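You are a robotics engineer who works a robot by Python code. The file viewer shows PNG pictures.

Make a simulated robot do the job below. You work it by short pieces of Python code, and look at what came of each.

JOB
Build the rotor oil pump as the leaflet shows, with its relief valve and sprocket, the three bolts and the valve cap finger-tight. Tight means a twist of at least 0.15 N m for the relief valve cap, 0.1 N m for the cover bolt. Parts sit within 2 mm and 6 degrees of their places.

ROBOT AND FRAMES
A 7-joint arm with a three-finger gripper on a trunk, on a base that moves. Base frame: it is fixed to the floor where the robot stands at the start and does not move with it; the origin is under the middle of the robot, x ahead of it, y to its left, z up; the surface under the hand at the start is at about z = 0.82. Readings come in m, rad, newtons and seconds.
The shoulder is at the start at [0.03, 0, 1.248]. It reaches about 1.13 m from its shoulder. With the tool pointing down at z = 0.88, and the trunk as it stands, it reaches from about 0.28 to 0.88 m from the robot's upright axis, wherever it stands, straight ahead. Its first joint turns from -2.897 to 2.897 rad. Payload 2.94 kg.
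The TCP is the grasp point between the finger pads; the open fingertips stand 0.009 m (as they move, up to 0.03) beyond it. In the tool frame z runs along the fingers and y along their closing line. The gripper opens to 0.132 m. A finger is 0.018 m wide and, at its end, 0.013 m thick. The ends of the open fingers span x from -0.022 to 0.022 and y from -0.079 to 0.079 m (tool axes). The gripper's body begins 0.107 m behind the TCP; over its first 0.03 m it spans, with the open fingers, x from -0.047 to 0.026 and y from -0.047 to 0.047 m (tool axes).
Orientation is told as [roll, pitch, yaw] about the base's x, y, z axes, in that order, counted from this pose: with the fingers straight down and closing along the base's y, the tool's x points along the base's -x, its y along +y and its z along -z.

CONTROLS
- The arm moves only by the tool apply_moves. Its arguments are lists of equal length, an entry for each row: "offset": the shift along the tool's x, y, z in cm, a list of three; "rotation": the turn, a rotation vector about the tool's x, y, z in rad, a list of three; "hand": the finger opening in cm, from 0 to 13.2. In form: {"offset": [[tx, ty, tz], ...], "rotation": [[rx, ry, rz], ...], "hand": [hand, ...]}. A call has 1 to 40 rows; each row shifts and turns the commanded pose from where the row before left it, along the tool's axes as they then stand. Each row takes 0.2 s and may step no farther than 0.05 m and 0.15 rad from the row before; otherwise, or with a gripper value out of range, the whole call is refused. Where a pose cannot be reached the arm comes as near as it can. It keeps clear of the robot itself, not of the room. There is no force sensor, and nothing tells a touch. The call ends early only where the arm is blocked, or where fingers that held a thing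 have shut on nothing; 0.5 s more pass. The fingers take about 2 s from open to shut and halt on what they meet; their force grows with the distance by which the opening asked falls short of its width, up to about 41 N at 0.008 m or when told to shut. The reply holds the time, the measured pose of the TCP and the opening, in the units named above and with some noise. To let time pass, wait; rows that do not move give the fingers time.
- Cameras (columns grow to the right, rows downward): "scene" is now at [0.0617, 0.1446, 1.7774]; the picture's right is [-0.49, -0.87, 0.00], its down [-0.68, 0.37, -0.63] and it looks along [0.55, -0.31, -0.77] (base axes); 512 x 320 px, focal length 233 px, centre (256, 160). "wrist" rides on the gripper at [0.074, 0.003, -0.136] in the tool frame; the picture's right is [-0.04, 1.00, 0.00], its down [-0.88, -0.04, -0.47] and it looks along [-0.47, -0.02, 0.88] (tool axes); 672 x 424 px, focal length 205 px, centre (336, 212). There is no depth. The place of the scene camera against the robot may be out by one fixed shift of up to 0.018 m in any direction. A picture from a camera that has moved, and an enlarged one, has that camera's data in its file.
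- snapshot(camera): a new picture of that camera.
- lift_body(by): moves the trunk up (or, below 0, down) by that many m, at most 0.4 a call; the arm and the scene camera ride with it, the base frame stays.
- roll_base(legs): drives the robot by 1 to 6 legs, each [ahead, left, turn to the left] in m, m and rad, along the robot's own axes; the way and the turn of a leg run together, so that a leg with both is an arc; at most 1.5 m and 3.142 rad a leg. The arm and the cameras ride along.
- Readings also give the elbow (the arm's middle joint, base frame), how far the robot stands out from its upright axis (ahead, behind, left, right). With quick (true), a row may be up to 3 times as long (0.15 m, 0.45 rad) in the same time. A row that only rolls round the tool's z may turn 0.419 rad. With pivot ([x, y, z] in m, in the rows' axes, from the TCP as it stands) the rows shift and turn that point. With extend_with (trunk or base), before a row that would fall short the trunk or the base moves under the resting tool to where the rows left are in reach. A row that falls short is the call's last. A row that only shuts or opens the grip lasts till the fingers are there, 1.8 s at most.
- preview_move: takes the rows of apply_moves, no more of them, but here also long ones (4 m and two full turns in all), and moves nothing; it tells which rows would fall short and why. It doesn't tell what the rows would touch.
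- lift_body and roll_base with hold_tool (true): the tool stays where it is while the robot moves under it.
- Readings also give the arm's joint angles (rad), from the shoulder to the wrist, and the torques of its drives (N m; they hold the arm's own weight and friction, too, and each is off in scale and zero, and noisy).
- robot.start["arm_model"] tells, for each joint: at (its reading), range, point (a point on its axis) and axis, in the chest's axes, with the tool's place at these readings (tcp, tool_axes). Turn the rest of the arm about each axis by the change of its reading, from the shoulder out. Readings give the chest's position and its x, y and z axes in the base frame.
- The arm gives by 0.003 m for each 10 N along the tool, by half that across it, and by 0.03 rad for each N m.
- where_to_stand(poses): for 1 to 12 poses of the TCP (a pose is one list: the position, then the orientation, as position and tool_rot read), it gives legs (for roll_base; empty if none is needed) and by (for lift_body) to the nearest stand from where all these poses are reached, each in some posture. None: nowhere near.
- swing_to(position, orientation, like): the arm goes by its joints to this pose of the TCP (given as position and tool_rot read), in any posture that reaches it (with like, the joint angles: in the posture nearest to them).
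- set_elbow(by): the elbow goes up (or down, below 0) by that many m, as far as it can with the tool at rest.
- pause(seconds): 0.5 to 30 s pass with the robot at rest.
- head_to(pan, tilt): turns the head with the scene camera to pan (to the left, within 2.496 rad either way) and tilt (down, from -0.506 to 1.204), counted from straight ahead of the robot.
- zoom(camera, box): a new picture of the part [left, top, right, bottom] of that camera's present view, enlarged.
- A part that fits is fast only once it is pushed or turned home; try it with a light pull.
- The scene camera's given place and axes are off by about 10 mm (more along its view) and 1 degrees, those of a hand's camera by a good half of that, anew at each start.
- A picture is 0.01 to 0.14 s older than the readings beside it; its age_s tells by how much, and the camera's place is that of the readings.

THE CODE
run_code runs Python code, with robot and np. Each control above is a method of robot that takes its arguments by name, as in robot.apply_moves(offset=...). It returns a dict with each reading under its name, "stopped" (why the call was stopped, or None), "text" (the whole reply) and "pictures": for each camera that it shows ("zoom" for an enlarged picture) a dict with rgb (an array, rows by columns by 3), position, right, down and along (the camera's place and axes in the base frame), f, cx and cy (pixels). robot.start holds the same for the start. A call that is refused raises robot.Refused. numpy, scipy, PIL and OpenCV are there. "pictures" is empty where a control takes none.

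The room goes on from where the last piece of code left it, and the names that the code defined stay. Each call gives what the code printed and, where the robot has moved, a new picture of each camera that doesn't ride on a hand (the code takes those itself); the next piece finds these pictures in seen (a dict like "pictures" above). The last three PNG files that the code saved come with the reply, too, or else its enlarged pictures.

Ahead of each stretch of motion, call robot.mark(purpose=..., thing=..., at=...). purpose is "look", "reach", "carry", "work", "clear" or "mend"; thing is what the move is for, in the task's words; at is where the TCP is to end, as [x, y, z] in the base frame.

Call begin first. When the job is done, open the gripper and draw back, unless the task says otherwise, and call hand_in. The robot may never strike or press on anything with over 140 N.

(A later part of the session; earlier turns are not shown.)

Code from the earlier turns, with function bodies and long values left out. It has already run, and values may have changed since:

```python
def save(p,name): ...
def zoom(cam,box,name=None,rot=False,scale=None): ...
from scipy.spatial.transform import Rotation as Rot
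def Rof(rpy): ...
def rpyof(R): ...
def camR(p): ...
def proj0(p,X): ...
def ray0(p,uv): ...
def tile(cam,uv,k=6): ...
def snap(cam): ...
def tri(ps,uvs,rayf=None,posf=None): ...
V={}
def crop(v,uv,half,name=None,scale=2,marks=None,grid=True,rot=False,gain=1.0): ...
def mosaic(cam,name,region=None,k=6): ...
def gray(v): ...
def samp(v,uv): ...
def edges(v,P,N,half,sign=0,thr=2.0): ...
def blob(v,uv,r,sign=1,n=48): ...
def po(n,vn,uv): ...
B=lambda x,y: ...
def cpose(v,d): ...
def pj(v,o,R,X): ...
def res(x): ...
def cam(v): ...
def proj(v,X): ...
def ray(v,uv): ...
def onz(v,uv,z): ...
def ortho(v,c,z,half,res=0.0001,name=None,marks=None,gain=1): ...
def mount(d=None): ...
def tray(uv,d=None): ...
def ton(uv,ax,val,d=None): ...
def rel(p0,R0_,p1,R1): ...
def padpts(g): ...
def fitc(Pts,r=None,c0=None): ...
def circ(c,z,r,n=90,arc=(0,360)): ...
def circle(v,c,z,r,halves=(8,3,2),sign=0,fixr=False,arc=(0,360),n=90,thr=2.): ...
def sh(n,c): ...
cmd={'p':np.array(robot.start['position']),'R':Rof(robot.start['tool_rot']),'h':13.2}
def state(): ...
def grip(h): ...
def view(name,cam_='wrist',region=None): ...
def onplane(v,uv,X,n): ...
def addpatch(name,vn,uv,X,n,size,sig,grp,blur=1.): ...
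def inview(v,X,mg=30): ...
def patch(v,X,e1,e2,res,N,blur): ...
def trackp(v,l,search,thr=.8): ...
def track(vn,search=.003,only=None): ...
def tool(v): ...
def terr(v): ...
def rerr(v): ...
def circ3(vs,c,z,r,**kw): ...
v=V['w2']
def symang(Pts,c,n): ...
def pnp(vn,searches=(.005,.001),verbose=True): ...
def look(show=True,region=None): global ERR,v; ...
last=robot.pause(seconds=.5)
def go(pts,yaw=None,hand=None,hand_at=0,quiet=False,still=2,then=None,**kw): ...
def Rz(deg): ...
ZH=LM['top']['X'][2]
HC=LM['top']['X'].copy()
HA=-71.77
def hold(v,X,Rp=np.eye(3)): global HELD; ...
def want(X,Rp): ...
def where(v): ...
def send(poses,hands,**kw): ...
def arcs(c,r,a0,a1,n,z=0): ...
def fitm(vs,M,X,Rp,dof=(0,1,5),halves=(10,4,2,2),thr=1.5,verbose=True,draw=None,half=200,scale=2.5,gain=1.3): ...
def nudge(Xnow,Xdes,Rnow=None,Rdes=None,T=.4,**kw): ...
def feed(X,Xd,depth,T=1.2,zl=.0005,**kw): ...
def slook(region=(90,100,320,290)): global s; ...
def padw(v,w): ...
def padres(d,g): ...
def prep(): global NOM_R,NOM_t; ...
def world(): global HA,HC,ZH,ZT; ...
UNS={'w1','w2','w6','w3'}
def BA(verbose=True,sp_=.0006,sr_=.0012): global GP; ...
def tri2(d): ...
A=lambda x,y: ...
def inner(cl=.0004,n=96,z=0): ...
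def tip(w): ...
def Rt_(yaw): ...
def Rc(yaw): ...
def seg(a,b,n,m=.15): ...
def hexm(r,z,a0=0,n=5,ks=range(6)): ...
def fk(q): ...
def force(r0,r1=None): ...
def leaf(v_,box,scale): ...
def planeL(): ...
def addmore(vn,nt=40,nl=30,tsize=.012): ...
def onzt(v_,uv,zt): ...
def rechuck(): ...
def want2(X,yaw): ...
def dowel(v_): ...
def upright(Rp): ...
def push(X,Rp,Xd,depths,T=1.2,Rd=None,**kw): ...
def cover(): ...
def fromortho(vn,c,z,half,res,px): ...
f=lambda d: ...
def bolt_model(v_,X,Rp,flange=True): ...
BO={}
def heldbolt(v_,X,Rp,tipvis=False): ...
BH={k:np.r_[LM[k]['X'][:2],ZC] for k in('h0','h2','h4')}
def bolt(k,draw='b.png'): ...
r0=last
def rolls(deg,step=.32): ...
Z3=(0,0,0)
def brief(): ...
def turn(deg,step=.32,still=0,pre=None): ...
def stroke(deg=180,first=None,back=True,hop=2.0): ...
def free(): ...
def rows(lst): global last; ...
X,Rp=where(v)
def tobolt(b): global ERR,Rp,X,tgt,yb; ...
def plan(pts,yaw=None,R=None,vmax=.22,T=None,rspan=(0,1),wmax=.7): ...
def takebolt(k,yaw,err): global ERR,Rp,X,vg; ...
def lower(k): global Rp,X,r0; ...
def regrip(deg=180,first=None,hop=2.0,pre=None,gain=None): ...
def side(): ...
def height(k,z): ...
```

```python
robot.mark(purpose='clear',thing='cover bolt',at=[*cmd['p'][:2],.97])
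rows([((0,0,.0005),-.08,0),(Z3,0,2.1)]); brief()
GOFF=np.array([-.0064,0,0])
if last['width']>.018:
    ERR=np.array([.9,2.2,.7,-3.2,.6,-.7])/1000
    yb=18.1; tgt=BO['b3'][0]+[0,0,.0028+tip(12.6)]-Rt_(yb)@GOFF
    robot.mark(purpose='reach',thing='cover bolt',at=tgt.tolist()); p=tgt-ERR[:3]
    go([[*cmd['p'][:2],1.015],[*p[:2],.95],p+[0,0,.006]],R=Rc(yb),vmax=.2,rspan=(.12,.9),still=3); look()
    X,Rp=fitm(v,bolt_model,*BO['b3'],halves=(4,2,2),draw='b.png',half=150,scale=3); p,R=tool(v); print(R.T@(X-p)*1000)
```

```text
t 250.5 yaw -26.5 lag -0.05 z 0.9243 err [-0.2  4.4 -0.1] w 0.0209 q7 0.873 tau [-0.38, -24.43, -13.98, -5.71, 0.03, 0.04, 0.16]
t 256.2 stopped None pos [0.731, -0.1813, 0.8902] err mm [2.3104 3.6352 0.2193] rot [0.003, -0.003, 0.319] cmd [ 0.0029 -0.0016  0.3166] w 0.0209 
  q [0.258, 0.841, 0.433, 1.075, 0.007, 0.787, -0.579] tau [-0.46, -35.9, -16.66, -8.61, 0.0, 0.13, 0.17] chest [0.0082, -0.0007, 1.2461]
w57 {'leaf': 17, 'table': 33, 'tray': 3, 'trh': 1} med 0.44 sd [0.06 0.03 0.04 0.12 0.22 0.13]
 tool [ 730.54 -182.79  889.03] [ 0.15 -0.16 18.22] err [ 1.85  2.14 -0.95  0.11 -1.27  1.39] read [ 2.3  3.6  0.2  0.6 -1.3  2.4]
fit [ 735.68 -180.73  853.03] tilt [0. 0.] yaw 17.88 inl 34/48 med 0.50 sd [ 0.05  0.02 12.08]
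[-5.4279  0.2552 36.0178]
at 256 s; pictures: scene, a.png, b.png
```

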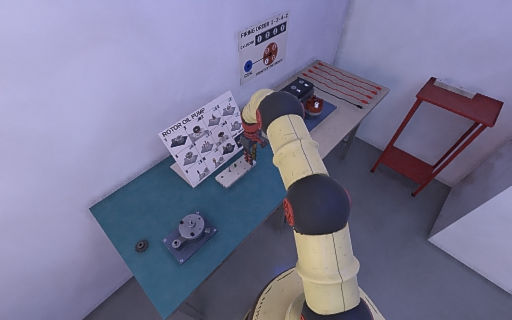

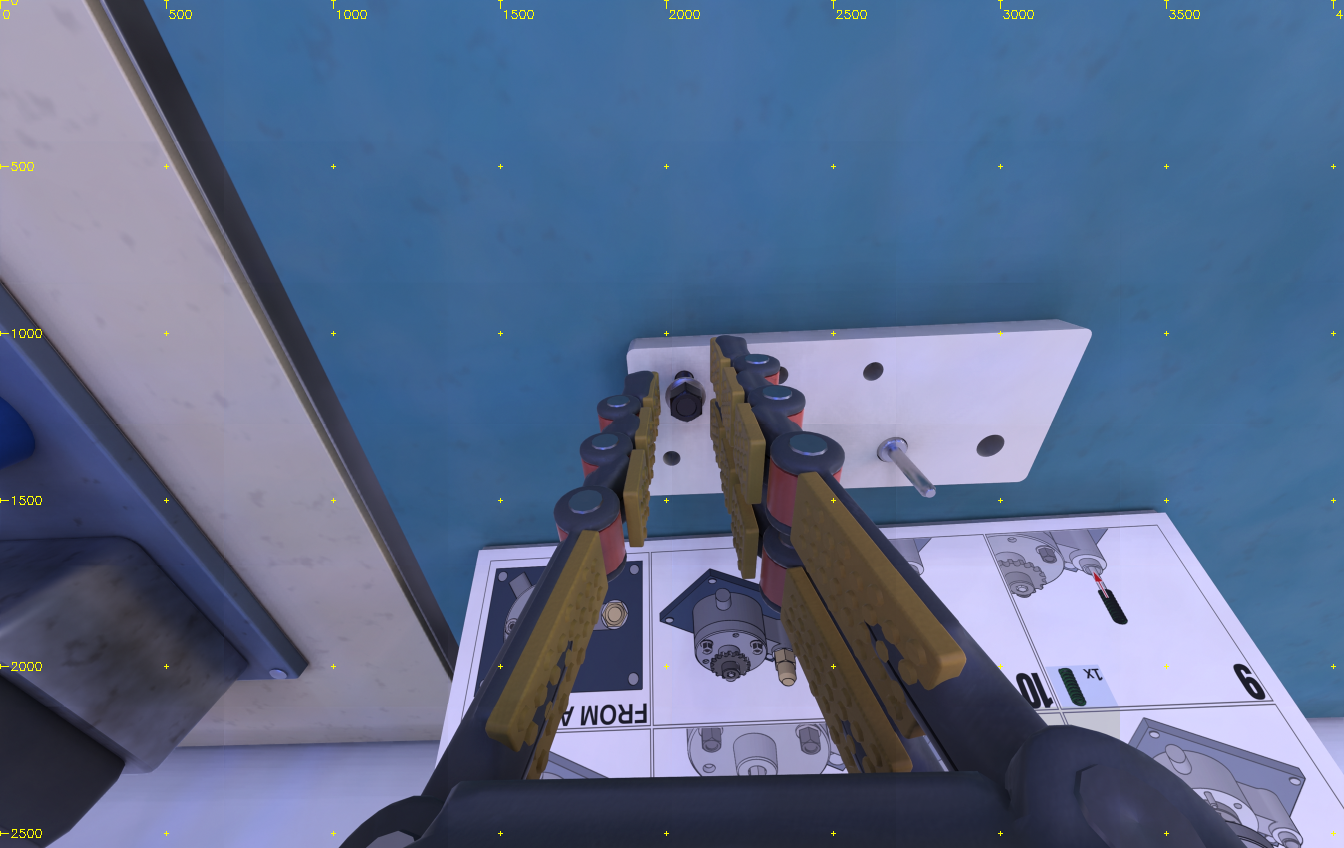

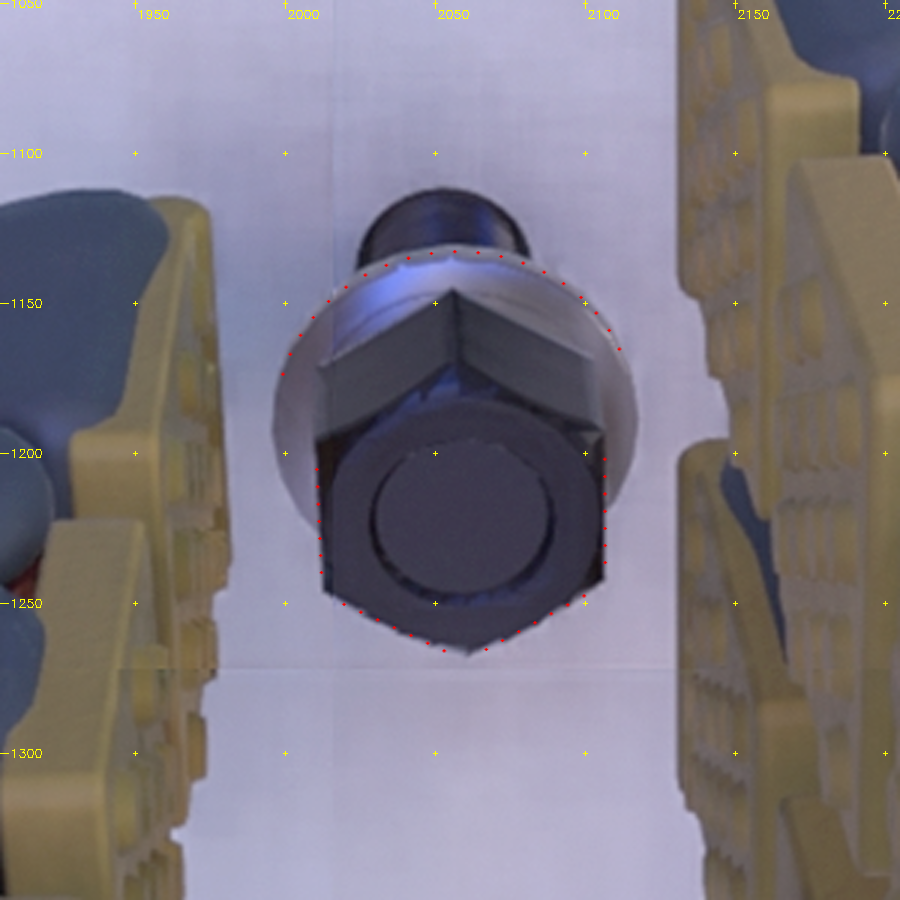

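```python
ERR[:3]+=[-.0003,.0006,.0004]
takebolt('h2',175,[.65,3.1,-1.2,-2.6,1,-1])
print('boss'); 
for z,r in((.016,.015),(.0312,.014)): sh(z,circle(V['w52'],HC+Rz(HA)@[.0034,0,0],ZH+z,r,(5,2,2),arc=(-60,60) if z<.02 else (0,360),thr=.7))
```

```text
t 258.2 stopped None pos [0.7304, -0.1806, 0.8873] err mm [2.1505 5.165  1.8947] rot [0.005, -0.003, 0.319] cmd [ 0.0029 -0.0016  0.3166] w 0.0129 
  q [0.258, 0.846, 0.435, 1.072, 0.007, 0.785, -0.579] tau [-0.1, -35.85, -16.85, -8.72, 0.08, 0.18, 0.13] chest [0.0082, -0.0007, 1.2461]
w58 {'leaf': 16, 'table': 35, 'tray': 3, 'trh': 1} med 0.41 sd [0.06 0.03 0.04 0.11 0.22 0.12]
 tool [ 729.92 -181.51  885.41] [ 0.22 -0.07 18.22] err [1.67 4.25 0.   0.8  0.57 1.43] read [ 2.2  5.2  1.9  2.5 -0.7  2.4]
fit [ 735.46 -179.56  853.  ] tilt [0. 0.] yaw 16.86 inl 34/52 med 0.60 sd [ 0.03  0.03 22.82]
held at [-5.83  0.   32.42] axis [   -1.3     3.8 -1000. ]
t 266.3 stopped None pos [0.5492, 0.1541, 0.9569] err mm [-0.9267  3.5918 -2.3481] rot [-0.003, 0.0, 3.056] cmd [-0.0027  0.0008  3.0553] w 0.0129 
  q [-0.284, 0.325, 0.634, 1.614, 0.005, 0.564, -2.775] tau [-0.17, -25.11, -14.66, -7.4, -0.01, 0.21, 0.16] chest [0.0071, 0.0027, 1.2468]
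w59 {'valve': 1, 'table': 56, 'r0': 1, 'r2': 1, 'r3': 1, 'tower': 1} med 0.56 sd [0.09 0.07 0.03 0.16 0.33 0.1 ]
 tool [550.41 153.97 957.13] [ -0.13  -0.02 175.02] err [ 0.29  3.46 -2.12 -0.3   1.21 -0.73] read [-0.9  3.6 -2.3  0.4  0.7  0.7]
part [544.6  154.55 924.72] tilt mrad [-1.4 -6. ] yaw 173.65
fit [544.75 154.89 924.72] tilt [-12.2 -36.4] yaw 174.95 inl 40/66 med 0.47 sd [ 0.03  0.03  1.79  1.67 18.51]
[0.1503 1.8614 3.6088]
fit [532.33 191.57 875.13] tilt [0. 0.] yaw -71.70 inl 52/114 med 0.27 sd [0.03 0.03 0.79]
boss
0.016 (array([533.41, 188.33, 891.13]), 'd=29.76 frac 1.00 rms 0.026')
0.0312 (array([533.42, 188.33, 906.33]), 'd=27.92 frac 0.93 rms 0.031')
at 266 s; pictures: scene, c.png, a.png, b.png
```

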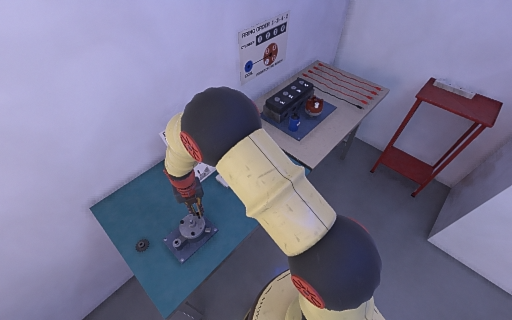

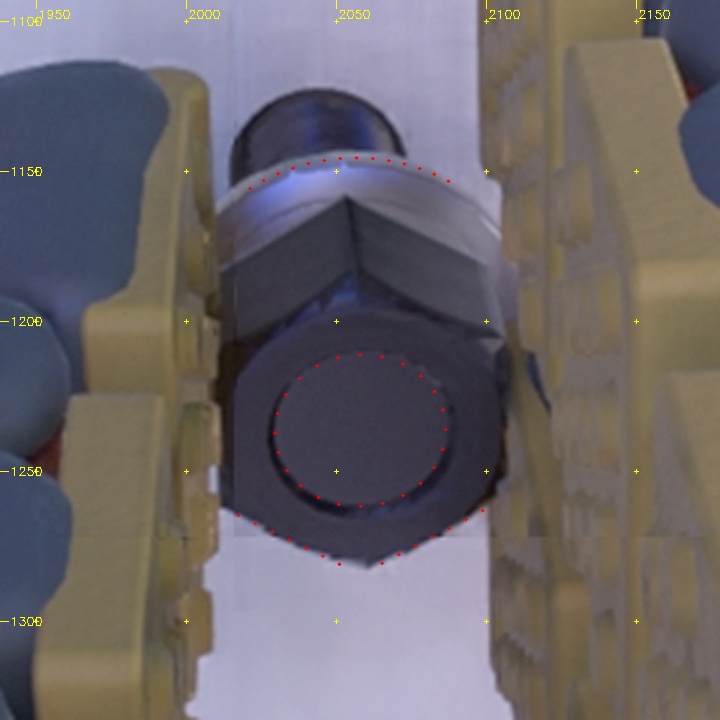

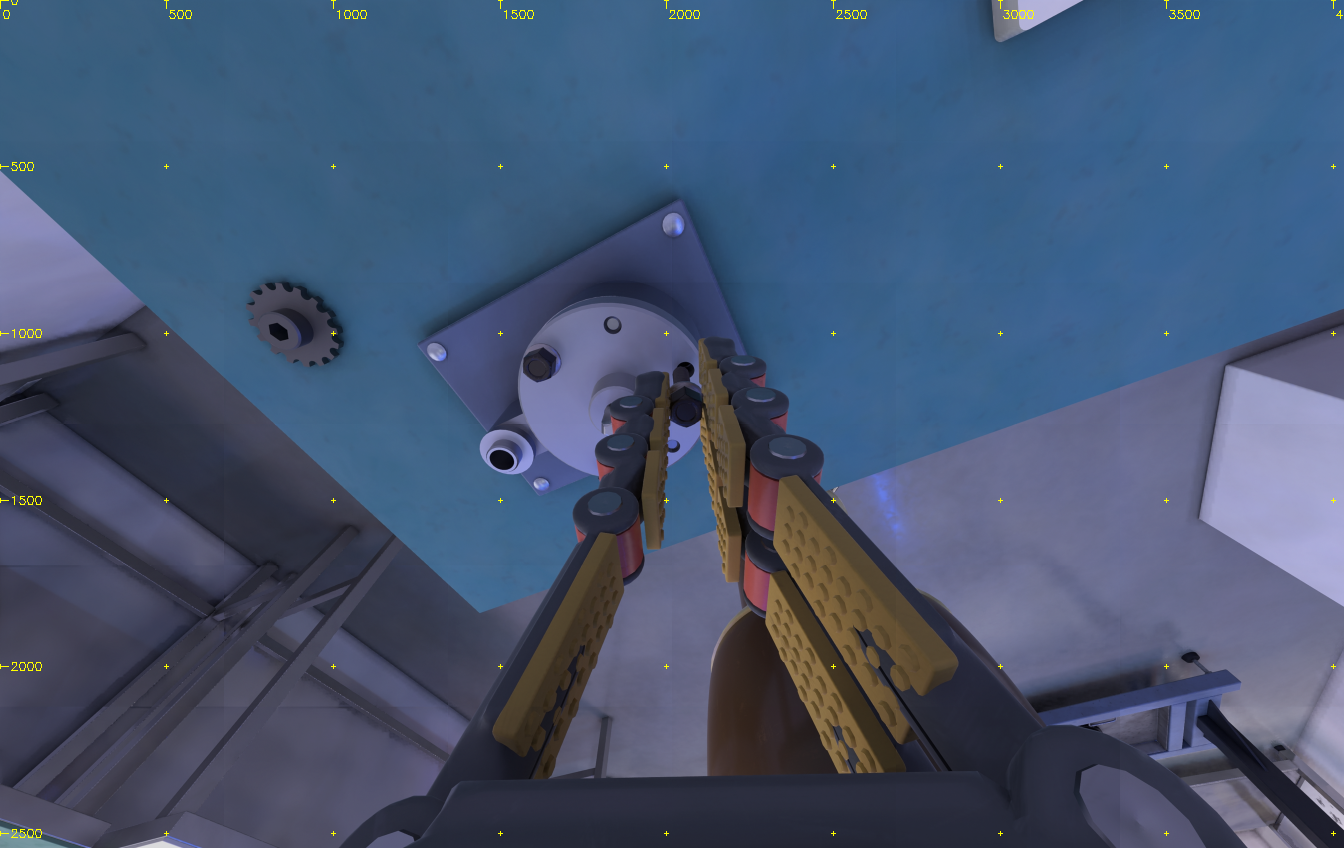

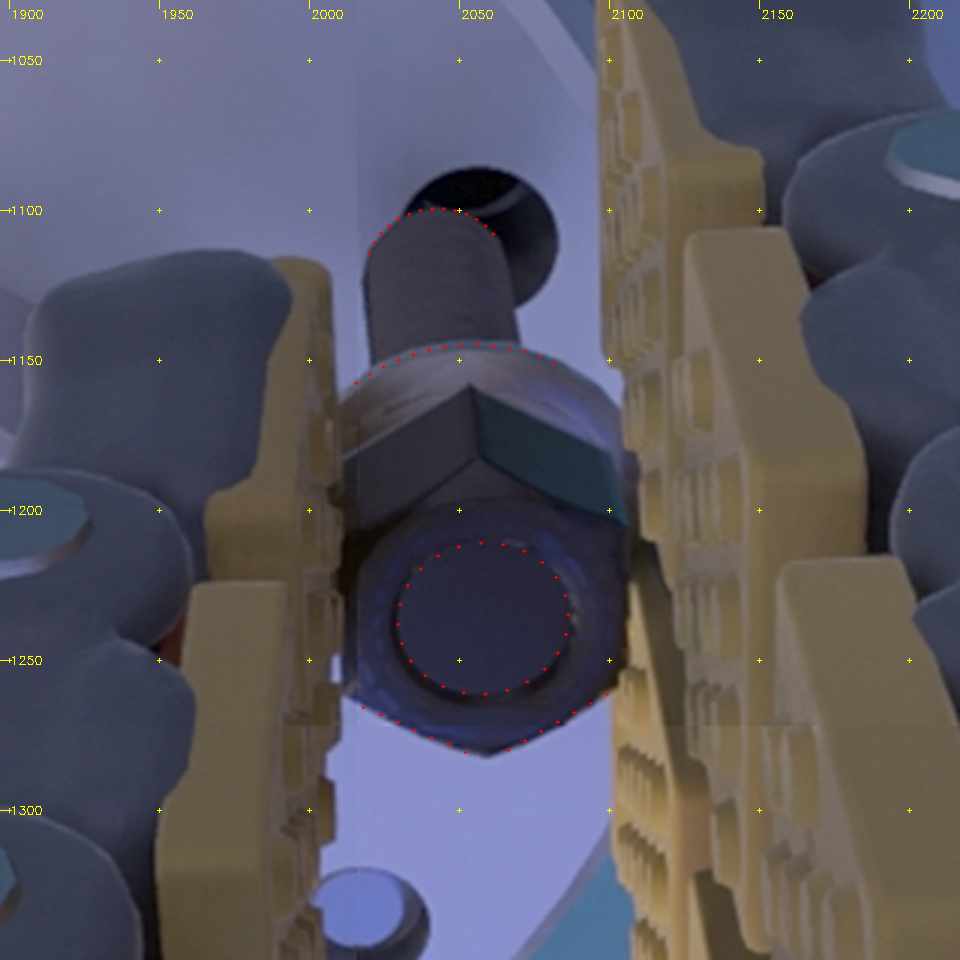

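```python
def boltT(k):
    X,Rp=where(v); X1,R1=fitm(v,lambda *a:heldbolt(*a,True),X,Rp,dof=(0,1,3,4,5),halves=(4,2,2),draw='b.png',half=160,scale=3); T=X1-R1[:,2]*.03; print('tip',(T-BH[k])*1000); return X1,R1,T
X1,R1,T=boltT('h2'); HB=HELD; hold(v,X1,R1)
go(cmd['p']+[-.0001,-.0018,-.0015],T=.6); look(False); X1,R1,T=boltT('h2')
```

```text
part [544.6  154.55 924.72] tilt mrad [-1.4 -6. ] yaw 173.65
fit [544.75 154.89 924.72] tilt [-12.2 -36.4] yaw 174.95 inl 40/66 med 0.47 sd [ 0.03  0.03  1.79  1.67 18.51]
tip [0.1503 1.8614 3.6088]
held at [-5.7  -0.34 32.42] axis [  -9.4   35.1 -999.3]
t 267.4 stopped None pos [0.5511, 0.1534, 0.9571] err mm [ 1.0733  4.6918 -0.6481] rot [-0.001, 0.0, 3.056] cmd [-0.0027  0.0008  3.0553] w 0.0129 
  q [-0.281, 0.326, 0.634, 1.613, 0.005, 0.562, -2.777] tau [-0.4, -25.28, -15.07, -7.01, 0.04, 0.11, 0.16] chest [0.0071, 0.0027, 1.2468]
w60 {'valve': 1, 'table': 60, 'r0': 1, 'r2': 1, 'r3': 1, 'tower': 1} med 0.49 sd [0.09 0.07 0.03 0.17 0.32 0.09]
 tool [550.91 152.33 956.33] [ -0.12   0.   175.  ] err [ 0.88  3.62 -1.41 -0.46  0.75 -0.95] read [ 1.1  4.7 -0.6 -1.6  0.9  0.7]
part [545.26 153.24 923.92] tilt mrad [-12.6 -36.2] yaw 174.94
fit [545.27 153.26 923.92] tilt [-14.  -39.6] yaw 175.21 inl 40/66 med 0.64 sd [ 0.02  0.03  1.97  1.65 17.55]
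tip [0.7173 0.3336 2.8114]
at 267 s; pictures: scene, b.png
```

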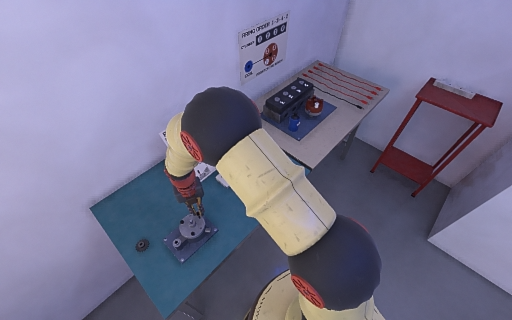

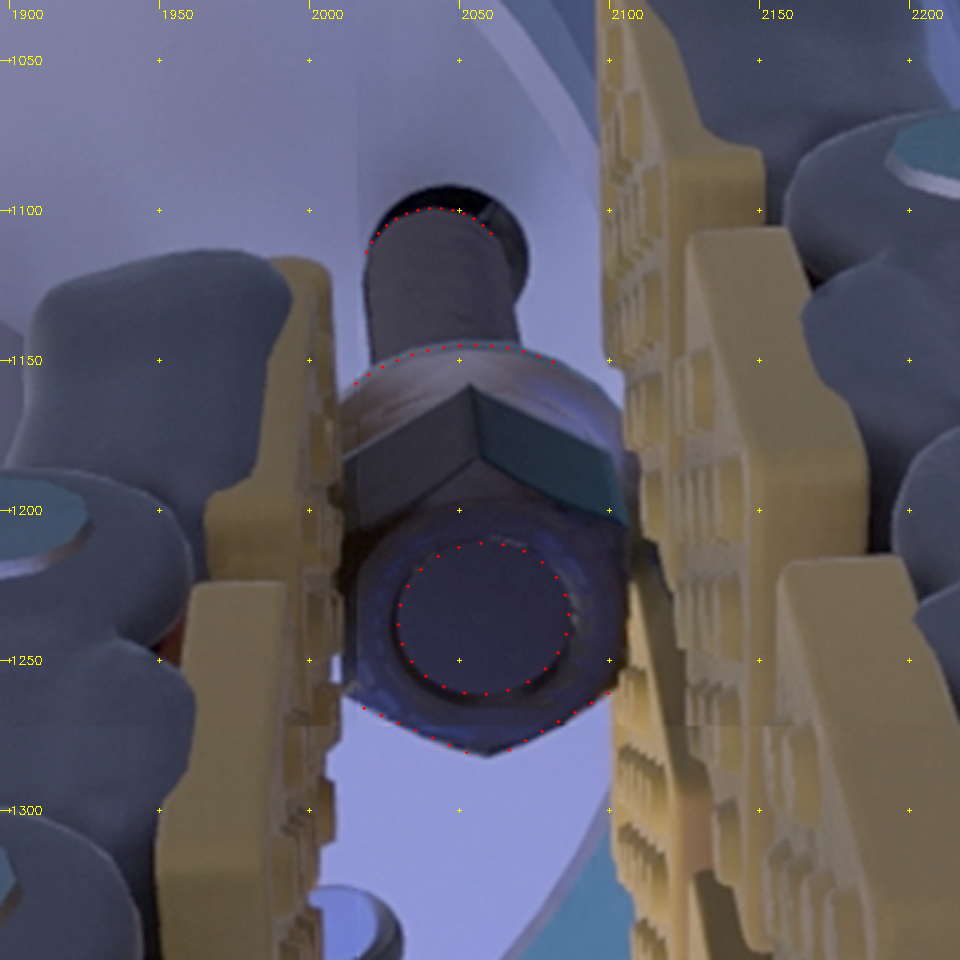

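```python
r0=last; p=cmd['p']; e0=last['position'][2]-p[2]
go([p+[-.0006,-.0004,-.001],p+[-.0006,-.0004,-.008],p+[-.0003,.0005,-.022]],T=1.8,still=0); F=force(r0)
if F[2]<3 and last['position'][2]-cmd['p'][2]-e0<.002:
    go(cmd['p']+[0,.0003,-.009],T=.8,still=1); force(r0)
HELD=HB; look(False); X,Rp=bolt('h2')
```

```text
t 269.5 stopped None pos [0.5499, 0.1517, 0.9345] err mm [ 0.1733  2.4918 -1.2481] rot [-0.006, 0.002, 3.054] cmd [-0.0027  0.0008  3.0553] w 0.0129 
  q [-0.278, 0.358, 0.653, 1.6, 0.014, 0.524, -2.787] tau [0.93, -24.75, -14.15, -6.38, -0.28, 0.39, 0.08] chest [0.0072, 0.0031, 1.2468]
force [0.2 2.4 0.6] tau7 -0.08
t 270.6 stopped None pos [0.5506, 0.1524, 0.9283] err mm [0.8733 2.8918 1.5519] rot [-0.008, 0.003, 3.054] cmd [-0.0027  0.0008  3.0553] w 0.0129 
  q [-0.279, 0.368, 0.656, 1.595, 0.019, 0.511, -2.791] tau [2.48, -21.26, -11.84, -4.15, -1.31, 0.79, 0.13] chest [0.0045, 0.0031, 1.2482]
force [0.2 7.3 5. ] tau7 -0.03
w61 {'valve': 1, 'table': 51, 'r0': 1, 'r2': 1, 'r3': 1, 'tower': 1} med 0.51 sd [0.08 0.07 0.03 0.17 0.33 0.11]
 tool [550.59 153.3  928.39] [ -0.5    0.14 174.92] err [ 0.86  3.79  1.64  5.82 -2.2  -2.31] read [ 0.9  2.9  1.6  5.1 -2.7 -1.3]
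part [544.88 154.09 895.96] tilt mrad [ -4.8 -12.1] yaw 173.56
fit [544.96 154.26 895.96] tilt [ -4.8 -12.1] yaw 173.67 inl 35/52 med 0.68 sd [ 0.03  0.04 22.55]
flange rel [-0.0853 -0.03    4.8241]
at 271 s; pictures: scene, b.png
```

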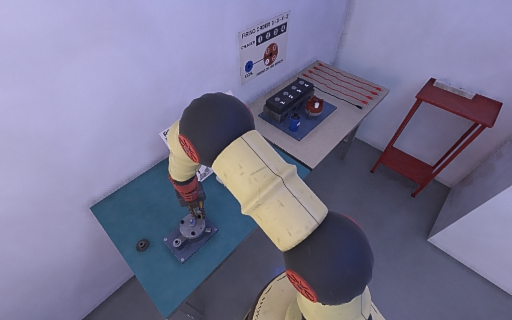

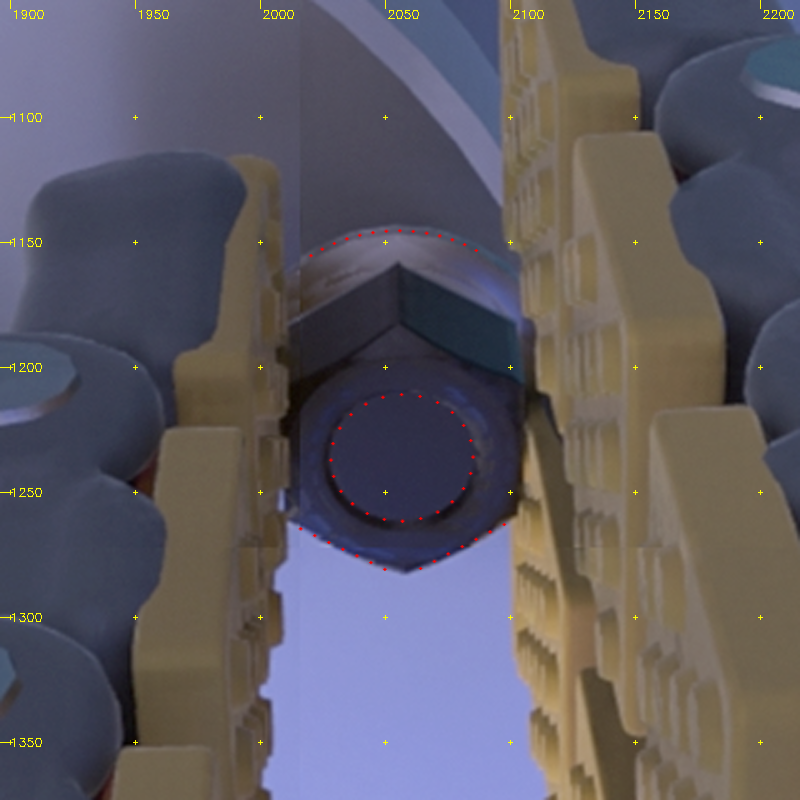

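```python
PV={'c':cmd['p']+cmd['R']@np.array([-.0058,0,0])+[0,.0012,0],'R0':Rz(-175)@cmd['R'],'off':-.0058,'sum':0}
def pp(th): R=PV['R0']@Rot.from_rotvec([0,0,-np.radians(th)]).as_matrix(); return (PV['c']-R@np.array([PV['off'],0,0]),R)
PV['R0']=cmd['R']@Rot.from_rotvec([0,0,np.radians(175)]).as_matrix(); PV['th']=175
def sweep(th1):
    n=int(np.ceil(abs(np.radians(th1-PV['th']))/.148)); L=[pp(t) for t in np.linspace(PV['th'],th1,n+1)[1:]]; PV['th']=th1; return L
def pback(th0,d=None,hop=1.85):
    L=[];Hs=[]
    if d is not None: PV['c']=PV['c']+d; L.append(pp(PV['th'])); Hs.append(0)
    L.append(pp(PV['th'])); PV['off']=-.0064; L+=sweep(th0); Hs+=[hop]*(len(L)-len(Hs)); return L,Hs
def pturn(th1,close=True):
    L=[pp(PV['th'])] if close else []; deg=PV['th']-th1; PV['sum']+=deg; PV['c']=PV['c']-[0,0,.00125*deg/360]; L+=sweep(th1); return L,[0]*len(L)
robot.mark(purpose='work',thing='cover bolt',at=(BH['h2']+Rz(100)@[-.0064,0,0]+[0,0,.0317]).tolist())
send(*pturn(82,False)); brief(); force(r0); h=height('h2',.0045)
if tool(v)[0][2]<.92839-.0002:
    L,Hs=pback(178,np.array([0,0,.0025])); send(L+[L[-1]],Hs+[Hs[-1]]); brief(); force(r0)
    look(False); UNS.add(v['name']); p,R=tool(v); X,Rp=fitm(v,bolt_model,BH['h2']+[0,0,.0045],Rz(82),dof=(0,1,5),halves=(4,2,2),draw='a.png',half=250,scale=2.2); print(R.T@(X-p)*1000,(X-BH['h2'])*1000)
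```

```text
t 273.2 yaw 82.3 lag 0.22 z 0.9283 err [0.9 2.  1.9] w 0.0129 q7 -1.161 tau [0.8, -22.71, -12.7, -4.97, -0.5, 0.02, 0.14]
force [-0.9  2.8  5.7] tau7 -0.02
w62 {'leaf': 8, 'table': 69, 'r0': 1, 'r1': 1, 'r2': 1, 'r3': 1} med 0.56 sd [0.07 0.05 0.04 0.19 0.21 0.1 ]
 tool [544.08 148.36 928.01] [-0.34 -0.19 83.  ] err [ 0.93  2.89  1.6  -0.05 -5.41 16.37] read [ 0.9  2.   1.9 -0.3 -4.4  3.8]
part [544.99 154.23 895.61] tilt mrad [-10.   -0.9] yaw 81.63
fit [544.97 154.12 895.84] tilt [-10.  -1.] yaw 82.27 inl 24/52 med 1.01 sd [ 0.07 32.31]
flange 4.707822107999582
t 276.8 yaw 178.2 lag 0.13 z 0.9279 err [ 0.3  3.  -1. ] w 0.0187 q7 -2.819 tau [-0.15, -25.36, -14.76, -6.74, 0.14, 0.18, 0.12]
force [0.3 0.  0.1] tau7 -0.04
w63 {'valve': 1, 'table': 44, 'r0': 1, 'r2': 1, 'r3': 1, 'tower': 1} med 0.41 sd [0.08 0.06 0.03 0.13 0.34 0.1 ]
 tool [550.43 154.39 927.68] [  0.18   0.06 177.74] err [ 0.09  3.4  -1.25 -5.69  0.11 -5.53] read [ 0.3  3.  -1.  -5.6  1.1  2.3]
fit [544.77 154.1  895.63] tilt [0. 0.] yaw 81.38 inl 30/41 med 0.43 sd [ 0.03  0.03 20.36]
[-5.6768  0.4155 32.0446] [-0.1988 -0.0187  4.5   ]
at 277 s; pictures: scene, b.png, a.png
```

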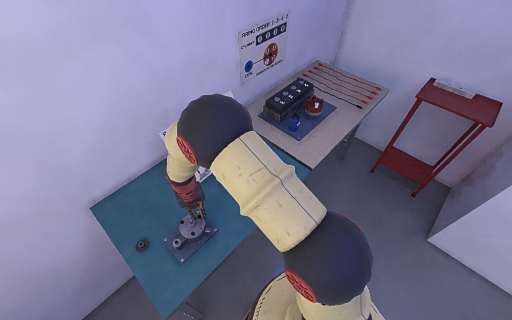

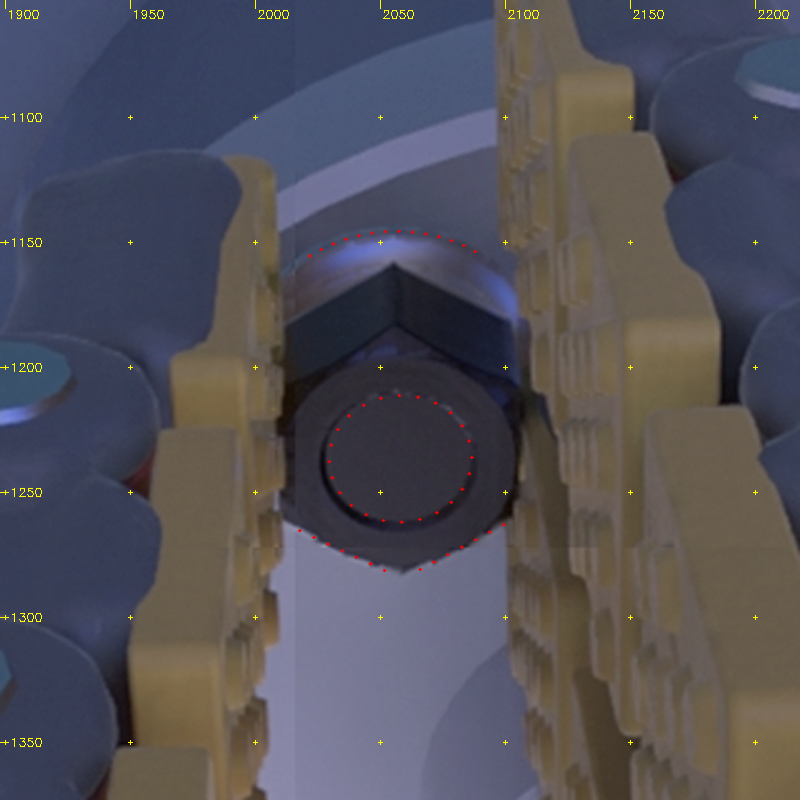

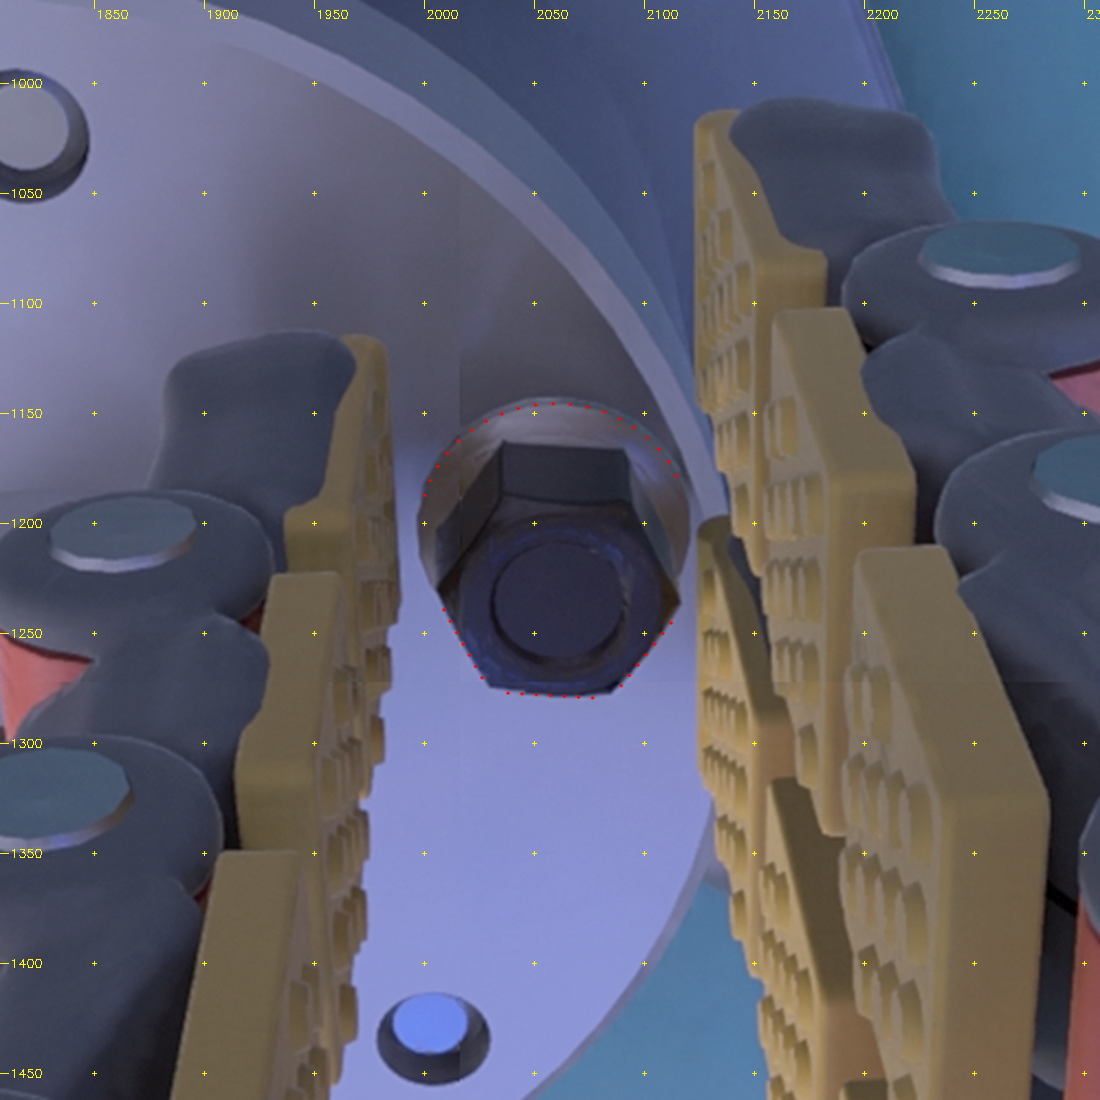

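```python
PV['c']=PV['c']+[.0004,-.0002,0]; HEX=[81.4]; r0=last
def cycle(th1=79):
    global X,Rp
    deg=PV['th']-th1
    send(*pturn(th1)); brief(); d=side()
    if last['stopped'] or abs(last['joint torques'][6]-.13)>.14 or not .011<last['width']<.0158: return False
    send(*pback(178,None if d is None else d*.6))
    look(False); UNS.add(v['name']); p,R=tool(v); z=.0048-.00125*PV['sum']/360
    X,Rp=fitm(v,bolt_model,BH['h2']+[0,0,z],Rz(HEX[-1]-deg),dof=(2,5),halves=(6,3,2,2),draw='a.png',half=250,scale=2,verbose=False)
    a=np.degrees(np.arctan2(Rp[1,0],Rp[0,0])); g=deg-((a-(HEX[-1]-deg)+30)%60-30); HEX.append(HEX[-1]-g); print('   gain %.1f total %.0f flange %.2f'%(g,174.4-HEX[-1],(X-BH['h2'])[2]*1000),np.round(R.T@(X-p)*1000,1))
    return abs(g-deg)<15
for i in range(4):
    if not cycle(): break
```

```text
t 280.5 yaw 78.8 lag -0.28 z 0.927 err [ 1.2  3.7 -1.6] w 0.0149 q7 -1.093 tau [-1.17, -23.94, -13.51, -4.67, 0.69, 1.35, -0.01]
force [ 4.3 -1.6 -1.2] tau7 -0.13
w64 {'valve': 1, 'table': 49, 'r2': 1, 'r3': 1, 'tower': 1} med 0.63 sd [0.09 0.06 0.03 0.15 0.35 0.11]
 tool [550.29 154.97 926.72] [ -0.03  -0.26 178.27] err [-0.76  4.3  -1.86 -1.92  5.49  3.73] read [ 0.1  4.2 -2.4 -2.5  5.   4.3]
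   gain 99.5 total 193 flange 4.53 [-5.2  1.  31.1]
t 288.0 yaw 79.2 lag 0.13 z 0.9262 err [ 0.6  5.  -2. ] w 0.0132 q7 -1.112 tau [1.59, -25.36, -14.12, -6.1, -0.27, 0.69, 0.21]
force [ 0.7  3.4 -0.9] tau7 0.09
w65 {'valve': 1, 'table': 45, 'r2': 1, 'r3': 1, 'tower': 1} med 0.52 sd [0.09 0.06 0.03 0.15 0.38 0.1 ]
 tool [550.39 155.2  926.73] [  0.07  -0.3  177.86] err [-0.71  4.28 -1.51 -3.64  6.28 -3.37] read [-1.   3.8 -0.3 -4.4  8.1  4.3]
   gain 85.2 total 278 flange 4.18 [-5.2  1.2 31.4]
t 295.4 yaw 79.0 lag -0.05 z 0.9257 err [ 0.   2.9 -2.2] w 0.0142 q7 -1.084 tau [-1.99, -24.89, -14.1, -4.63, 0.82, 1.42, 0.09]
force [ 5.1 -2.7 -2.9] tau7 -0.03
w66 {'valve': 1, 'table': 44, 'r2': 1, 'r3': 1, 'tower': 1} med 0.49 sd [0.09 0.06 0.03 0.14 0.35 0.1 ]
 tool [549.9  155.47 926.05] [  0.    -0.27 178.09] err [-1.49  4.74 -1.85 -2.49  5.78  0.54] read [-1.7  4.6 -3.1 -1.5  5.   4.3]
   gain 100.0 total 378 flange 3.88 [-4.7  1.5 31.1]
t 303.2 yaw 79.4 lag 0.30 z 0.9258 err [ 0.   5.5 -1.7] w 0.0128 q7 -1.115 tau [1.04, -24.55, -12.92, -3.17, -0.25, 1.71, 0.3]
force [ 4.4  3.8 -1.8] tau7 0.18
at 303 s; pictures: scene, a.png
```

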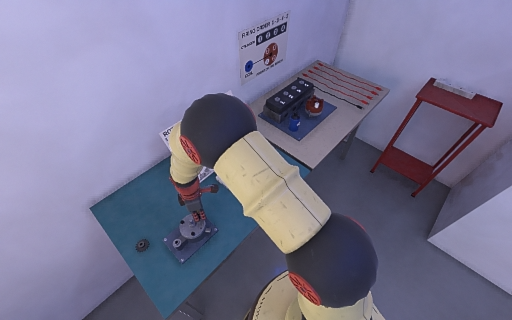

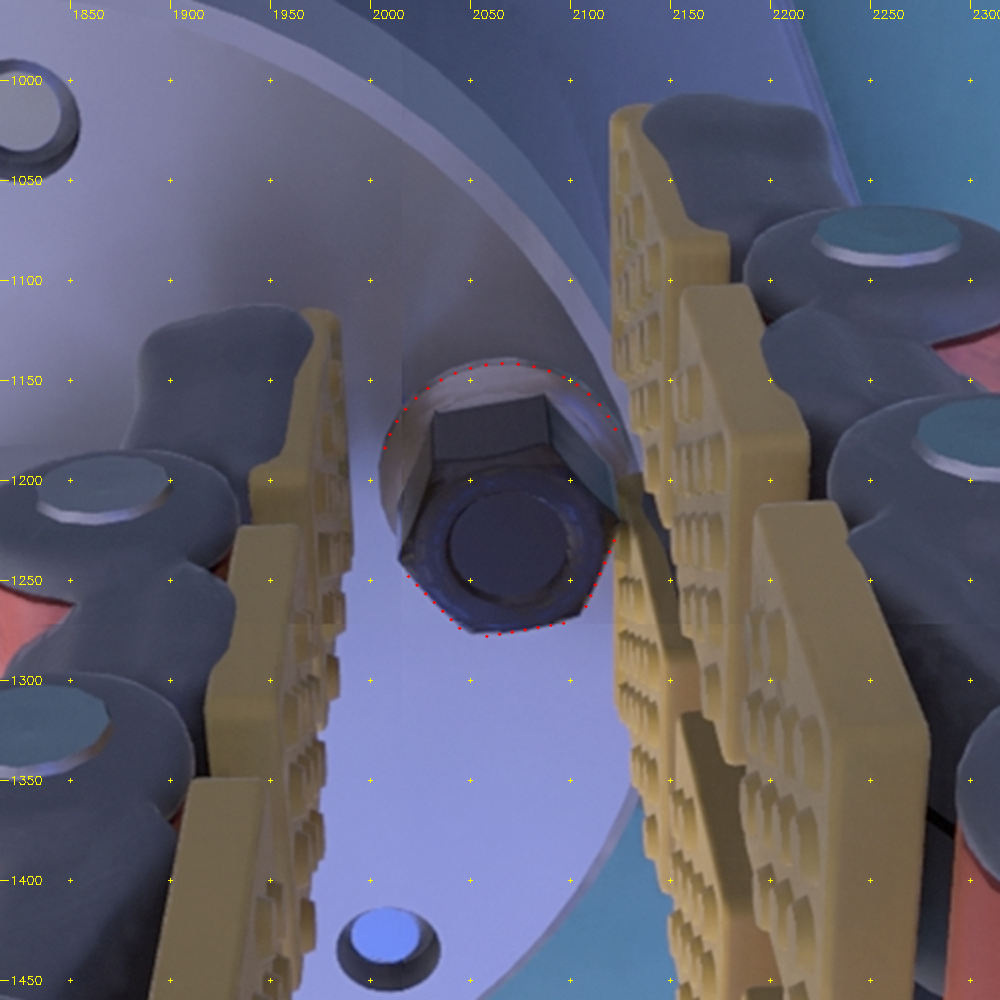

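```python
PV['ds']=np.array([.0004,-.0008,0])
def pp(th): R=PV['R0']@Rot.from_rotvec([0,0,-np.radians(th)]).as_matrix(); return (PV['c']+PV['ds']*np.clip((th-79)/99,0,1)-R@np.array([PV['off'],0,0]),R)
def back(deg,d=None):
    global X,Rp
    send(*pback(178,d,1.9))
    look(False); UNS.add(v['name']); p,R=tool(v); z=.0051-.00125*(174.4-HEX[-1]+deg)/360; best=None
    X,Rp=fitm(v,bolt_model,BH['h2']+[0,0,z],Rz(HEX[-1]-deg),dof=(2,5),halves=(8,6,4,3,2,2),draw='a.png',half=250,scale=2,verbose=False)
    a=np.degrees(np.arctan2(Rp[1,0],Rp[0,0])); g=deg-((a-(HEX[-1]-deg)+30)%60-30); HEX.append(HEX[-1]-g); e=R.T@(X-p); print('   gain %.1f total %.0f flange %.2f'%(g,174.4-HEX[-1],(X-BH['h2'])[2]*1000),np.round(e*1000,1))
    PV['next']=.4*(R@(e-[-.0063,0,.0317])); return g
def cycle(th1=79):
    deg=PV['th']-th1
    send(*pturn(th1)); brief(); d=side()
    if last['stopped'] or abs(last['joint torques'][6]-.13)>.2 or not .011<last['width']<.0158: return False
    d=None if d is None else d*.6
    PV['ds']=np.clip(PV['ds']+(PV['next']-(0 if d is None else d))*[1,1,0],-.0015,.0015)
    return abs(back(deg,d)-deg)<26
back(99,np.array([.0011,-.0004,.0003]))
for i in range(4):
    if not cycle(): break
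```

```text
w67 {'valve': 1, 'table': 49, 'r0': 1, 'r2': 1, 'r3': 1, 'tower': 1} med 0.62 sd [0.08 0.06 0.03 0.16 0.33 0.11]
 tool [551.22 155.38 925.77] [  0.05  -0.11 177.89] err [-1.68  5.86 -2.08 -3.45  2.88 -2.86] read [-1.3  6.2 -2.2 -1.5  3.   1.3]
   gain 78.5 total 456 flange 3.60 [-6.1  1.5 31.1]
t 310.7 yaw 79.4 lag 0.30 z 0.9255 err [-1.2  4.5 -2. ] w 0.0145 q7 -1.087 tau [-3.62, -24.66, -14.23, -6.1, 1.1, 0.34, 0.1]
force [ 2.4 -6.1  0.6] tau7 -0.02
w68 {'valve': 1, 'table': 44, 'r0': 1, 'r2': 1, 'r3': 1, 'tower': 1} med 0.41 sd [0.08 0.06 0.03 0.14 0.34 0.1 ]
 tool [550.53 154.38 925.47] [  0.04  -0.2  177.95] err [-2.41  5.44 -2.04 -3.19  4.56 -1.88] read [-3.3  5.6 -2.3 -5.5  4.1  5.3]
   gain 103.9 total 560 flange 3.37 [-5.4  0.4 31. ]
t 318.1 yaw 79.0 lag -0.05 z 0.9261 err [-1.5  4.4 -1. ] w 0.0147 q7 -1.089 tau [-1.63, -26.18, -14.92, -7.05, 0.31, -0.09, 0.07]
force [-0.2 -2.1  0.1] tau7 -0.05
w69 {'valve': 1, 'table': 46, 'r0': 1, 'r2': 1, 'r3': 1, 'tower': 1} med 0.54 sd [0.09 0.06 0.03 0.14 0.36 0.1 ]
 tool [551.08 153.74 926.03] [  0.07  -0.15 178.04] err [-2.21  4.99 -1.13 -3.76  3.59 -0.3 ] read [-2.5  5.4 -1.2 -2.5  3.   4.3]
   gain 97.0 total 657 flange 2.93 [-6.  -0.2 32. ]
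t 325.3 yaw 79.1 lag 0.07 z 0.9256 err [-2.2  4.1 -1.2] w 0.0127 q7 -1.087 tau [-1.87, -23.83, -13.87, -5.35, 0.86, 0.83, 0.11]
force [ 3.1 -3.2  0.1] tau7 -0.01
w70 {'valve': 1, 'table': 52, 'r2': 1, 'r3': 1, 'tower': 1} med 0.63 sd [0.08 0.06 0.03 0.15 0.32 0.11]
 tool [552.56 155.14 925.56] [  0.03  -0.25 178.27] err [-0.83  6.31 -1.26 -2.93  5.28  3.69] read [-1.4  6.  -0.6 -2.5  4.   6.3]
   gain 100.4 total 757 flange 2.57 [-7.4  1.2 31.9]
t 332.8 yaw 79.1 lag 0.07 z 0.9247 err [-2.1  3.6 -1.8] w 0.0142 q7 -1.084 tau [-5.24, -26.75, -14.36, -7.88, 2.01, -0.46, 0.11]
force [  1.3 -11.1   1.4] tau7 -0.01
w71 {'valve': 1, 'table': 45, 'r0': 1, 'r2': 1, 'r3': 1, 'tower': 1} med 0.50 sd [0.09 0.06 0.03 0.15 0.35 0.1 ]
 tool [550.89 153.66 925.47] [  0.03   0.01 178.25] err [-2.04  5.31 -1.01 -3.08  0.86  3.4 ] read [-2.   5.9 -1.9 -5.6  0.1  6.3]
   gain 117.1 total 874 flange 2.12 [-5.9 -0.3 32.2]
at 336 s; pictures: scene, a.png
```

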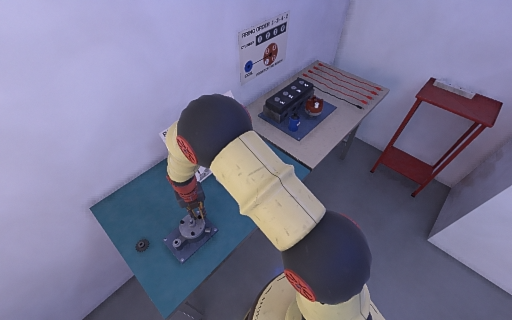

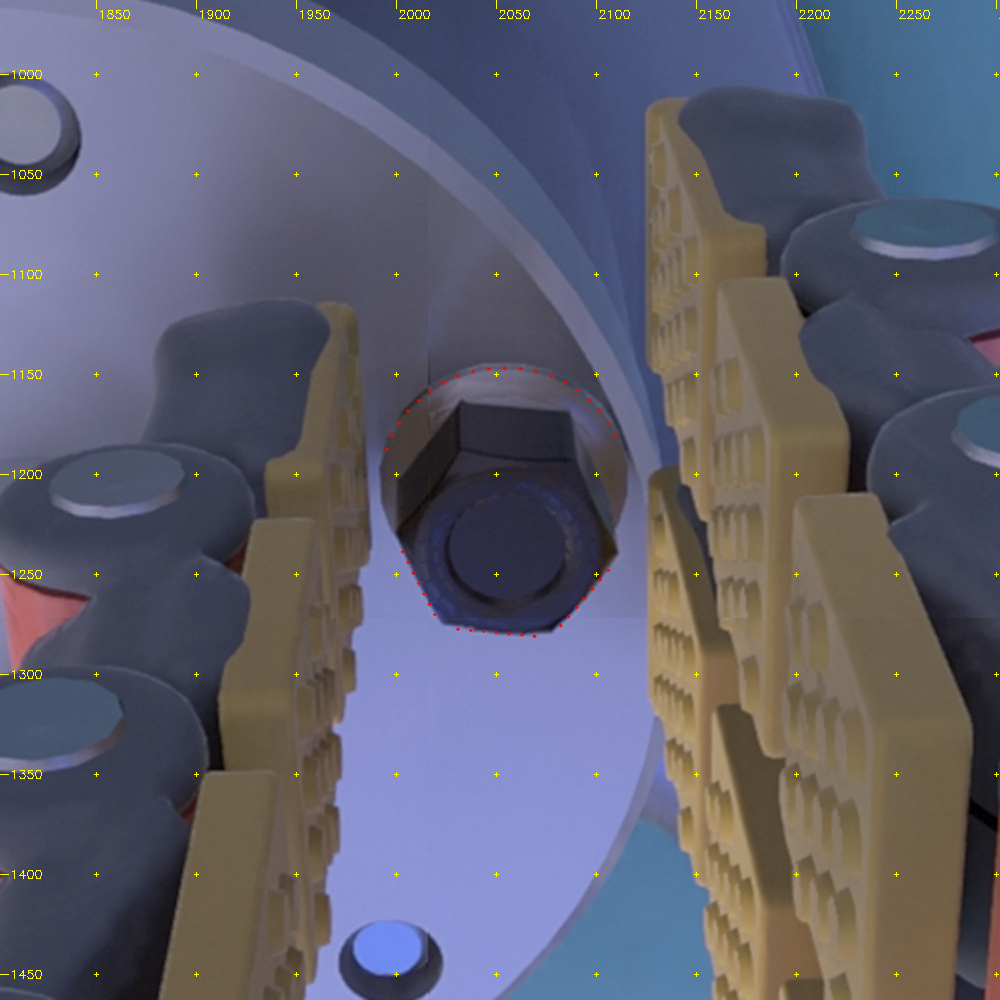

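```python
for i in range(5):
    tot=174.4-HEX[-1]; PV['c']=PV['c']+[.0001,-.0003,0]
    deg=99 if i<4 else float(np.clip(1376.4-tot,60,101))
    if not cycle(178-deg): break
```

```text
t 340.0 yaw 79.0 lag -0.10 z 0.9256 err [-1.5  4.7 -0.5] w 0.0148 q7 -1.086 tau [-2.41, -26.32, -15.49, -7.69, 0.81, -0.48, 0.09]
force [-0.7 -4.8  0.5] tau7 -0.03
w72 {'valve': 1, 'table': 43, 'r0': 1, 'r2': 1, 'r3': 1, 'tower': 1} med 0.51 sd [0.09 0.06 0.03 0.15 0.36 0.1 ]
 tool [551.91 154.61 924.98] [  0.02  -0.03 177.53] err [-1.26  6.45 -1.15 -2.84  1.58 -9.12] read [-2.3  6.4 -0.9 -1.6  2.   6.3]
   gain 99.7 total 974 flange 1.74 [-6.9  0.8 32.1]
t 347.5 yaw 78.9 lag -0.16 z 0.9237 err [-2.   5.2 -2.1] w 0.0145 q7 -1.094 tau [-1.04, -28.09, -15.83, -7.7, 0.46, -0.14, 0.09]
force [-0.3 -2.1 -2.4] tau7 -0.03
w73 {'valve': 1, 'table': 44, 'r0': 1, 'r2': 1, 'r3': 1, 'tower': 1} med 0.58 sd [0.09 0.06 0.03 0.15 0.37 0.1 ]
 tool [551.01 153.8  924.6 ] [  0.03  -0.14 177.89] err [-2.01  6.24 -1.19 -3.08  3.51 -2.9 ] read [-1.7  6.1 -1.1 -3.5  3.   2.3]
   gain 99.3 total 1074 flange 1.45 [-6.  -0.1 32. ]
t 355.1 yaw 79.0 lag -0.10 z 0.9239 err [-1.5  5.3 -1.5] w 0.0129 q7 -1.115 tau [2.49, -25.64, -14.46, -6.16, -0.73, 0.36, 0.15]
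force [-0.7  5.4 -0.4] tau7 0.03
w74 {'valve': 1, 'table': 46, 'r0': 1, 'r2': 1, 'r3': 1, 'tower': 1} med 0.57 sd [0.08 0.06 0.03 0.15 0.34 0.11]
 tool [552.14 153.42 924.65] [  0.12  -0.21 177.88] err [-1.12  6.13 -0.8  -4.61  4.78 -3.02] read [-0.4  5.9 -0.6 -3.5  5.   7.3]
   gain 100.8 total 1174 flange 1.10 [-7.1 -0.5 32.4]
t 362.5 yaw 79.0 lag -0.10 z 0.9243 err [-2.6  5.7 -0.8] w 0.0146 q7 -1.087 tau [-1.82, -24.12, -14.44, -6.91, 0.54, -0.37, 0.2]
force [-0.9 -3.3  3.2] tau7 0.08
w75 {'valve': 1, 'table': 44, 'r0': 1, 'r2': 1, 'r3': 1, 'tower': 1} med 0.54 sd [0.08 0.06 0.03 0.14 0.34 0.11]
 tool [551.9  153.69 924.88] [ -0.27  -0.09 177.86] err [-1.15  6.49 -0.22  2.17  2.46 -3.39] read [-1.   6.2 -0.6  0.4  1.9  8.3]
   gain 101.3 total 1276 flange 0.92 [-6.9 -0.  32.8]
t 369.8 yaw 77.4 lag 0.16 z 0.9232 err [-2.4  5.5 -1.5] w 0.0139 q7 -1.068 tau [-1.15, -25.83, -15.61, -8.11, 0.56, -0.48, 0.16]
force [-1.4 -2.8  0.7] tau7 0.04
w76 {'valve': 1, 'table': 43, 'r0': 1, 'r2': 1, 'r3': 1, 'tower': 1} med 0.65 sd [0.08 0.06 0.03 0.15 0.34 0.11]
 tool [550.99 153.74 923.33] [  0.04  -0.25 177.9 ] err [-1.93  6.82 -1.42 -3.2   5.33 -2.74] read [-3.1  5.9 -2.5 -4.5  4.1  2.3]
   gain 83.4 total 1359 flange 0.51 [-5.9 -0.2 31.7]
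at 373 s; pictures: scene, a.png
```

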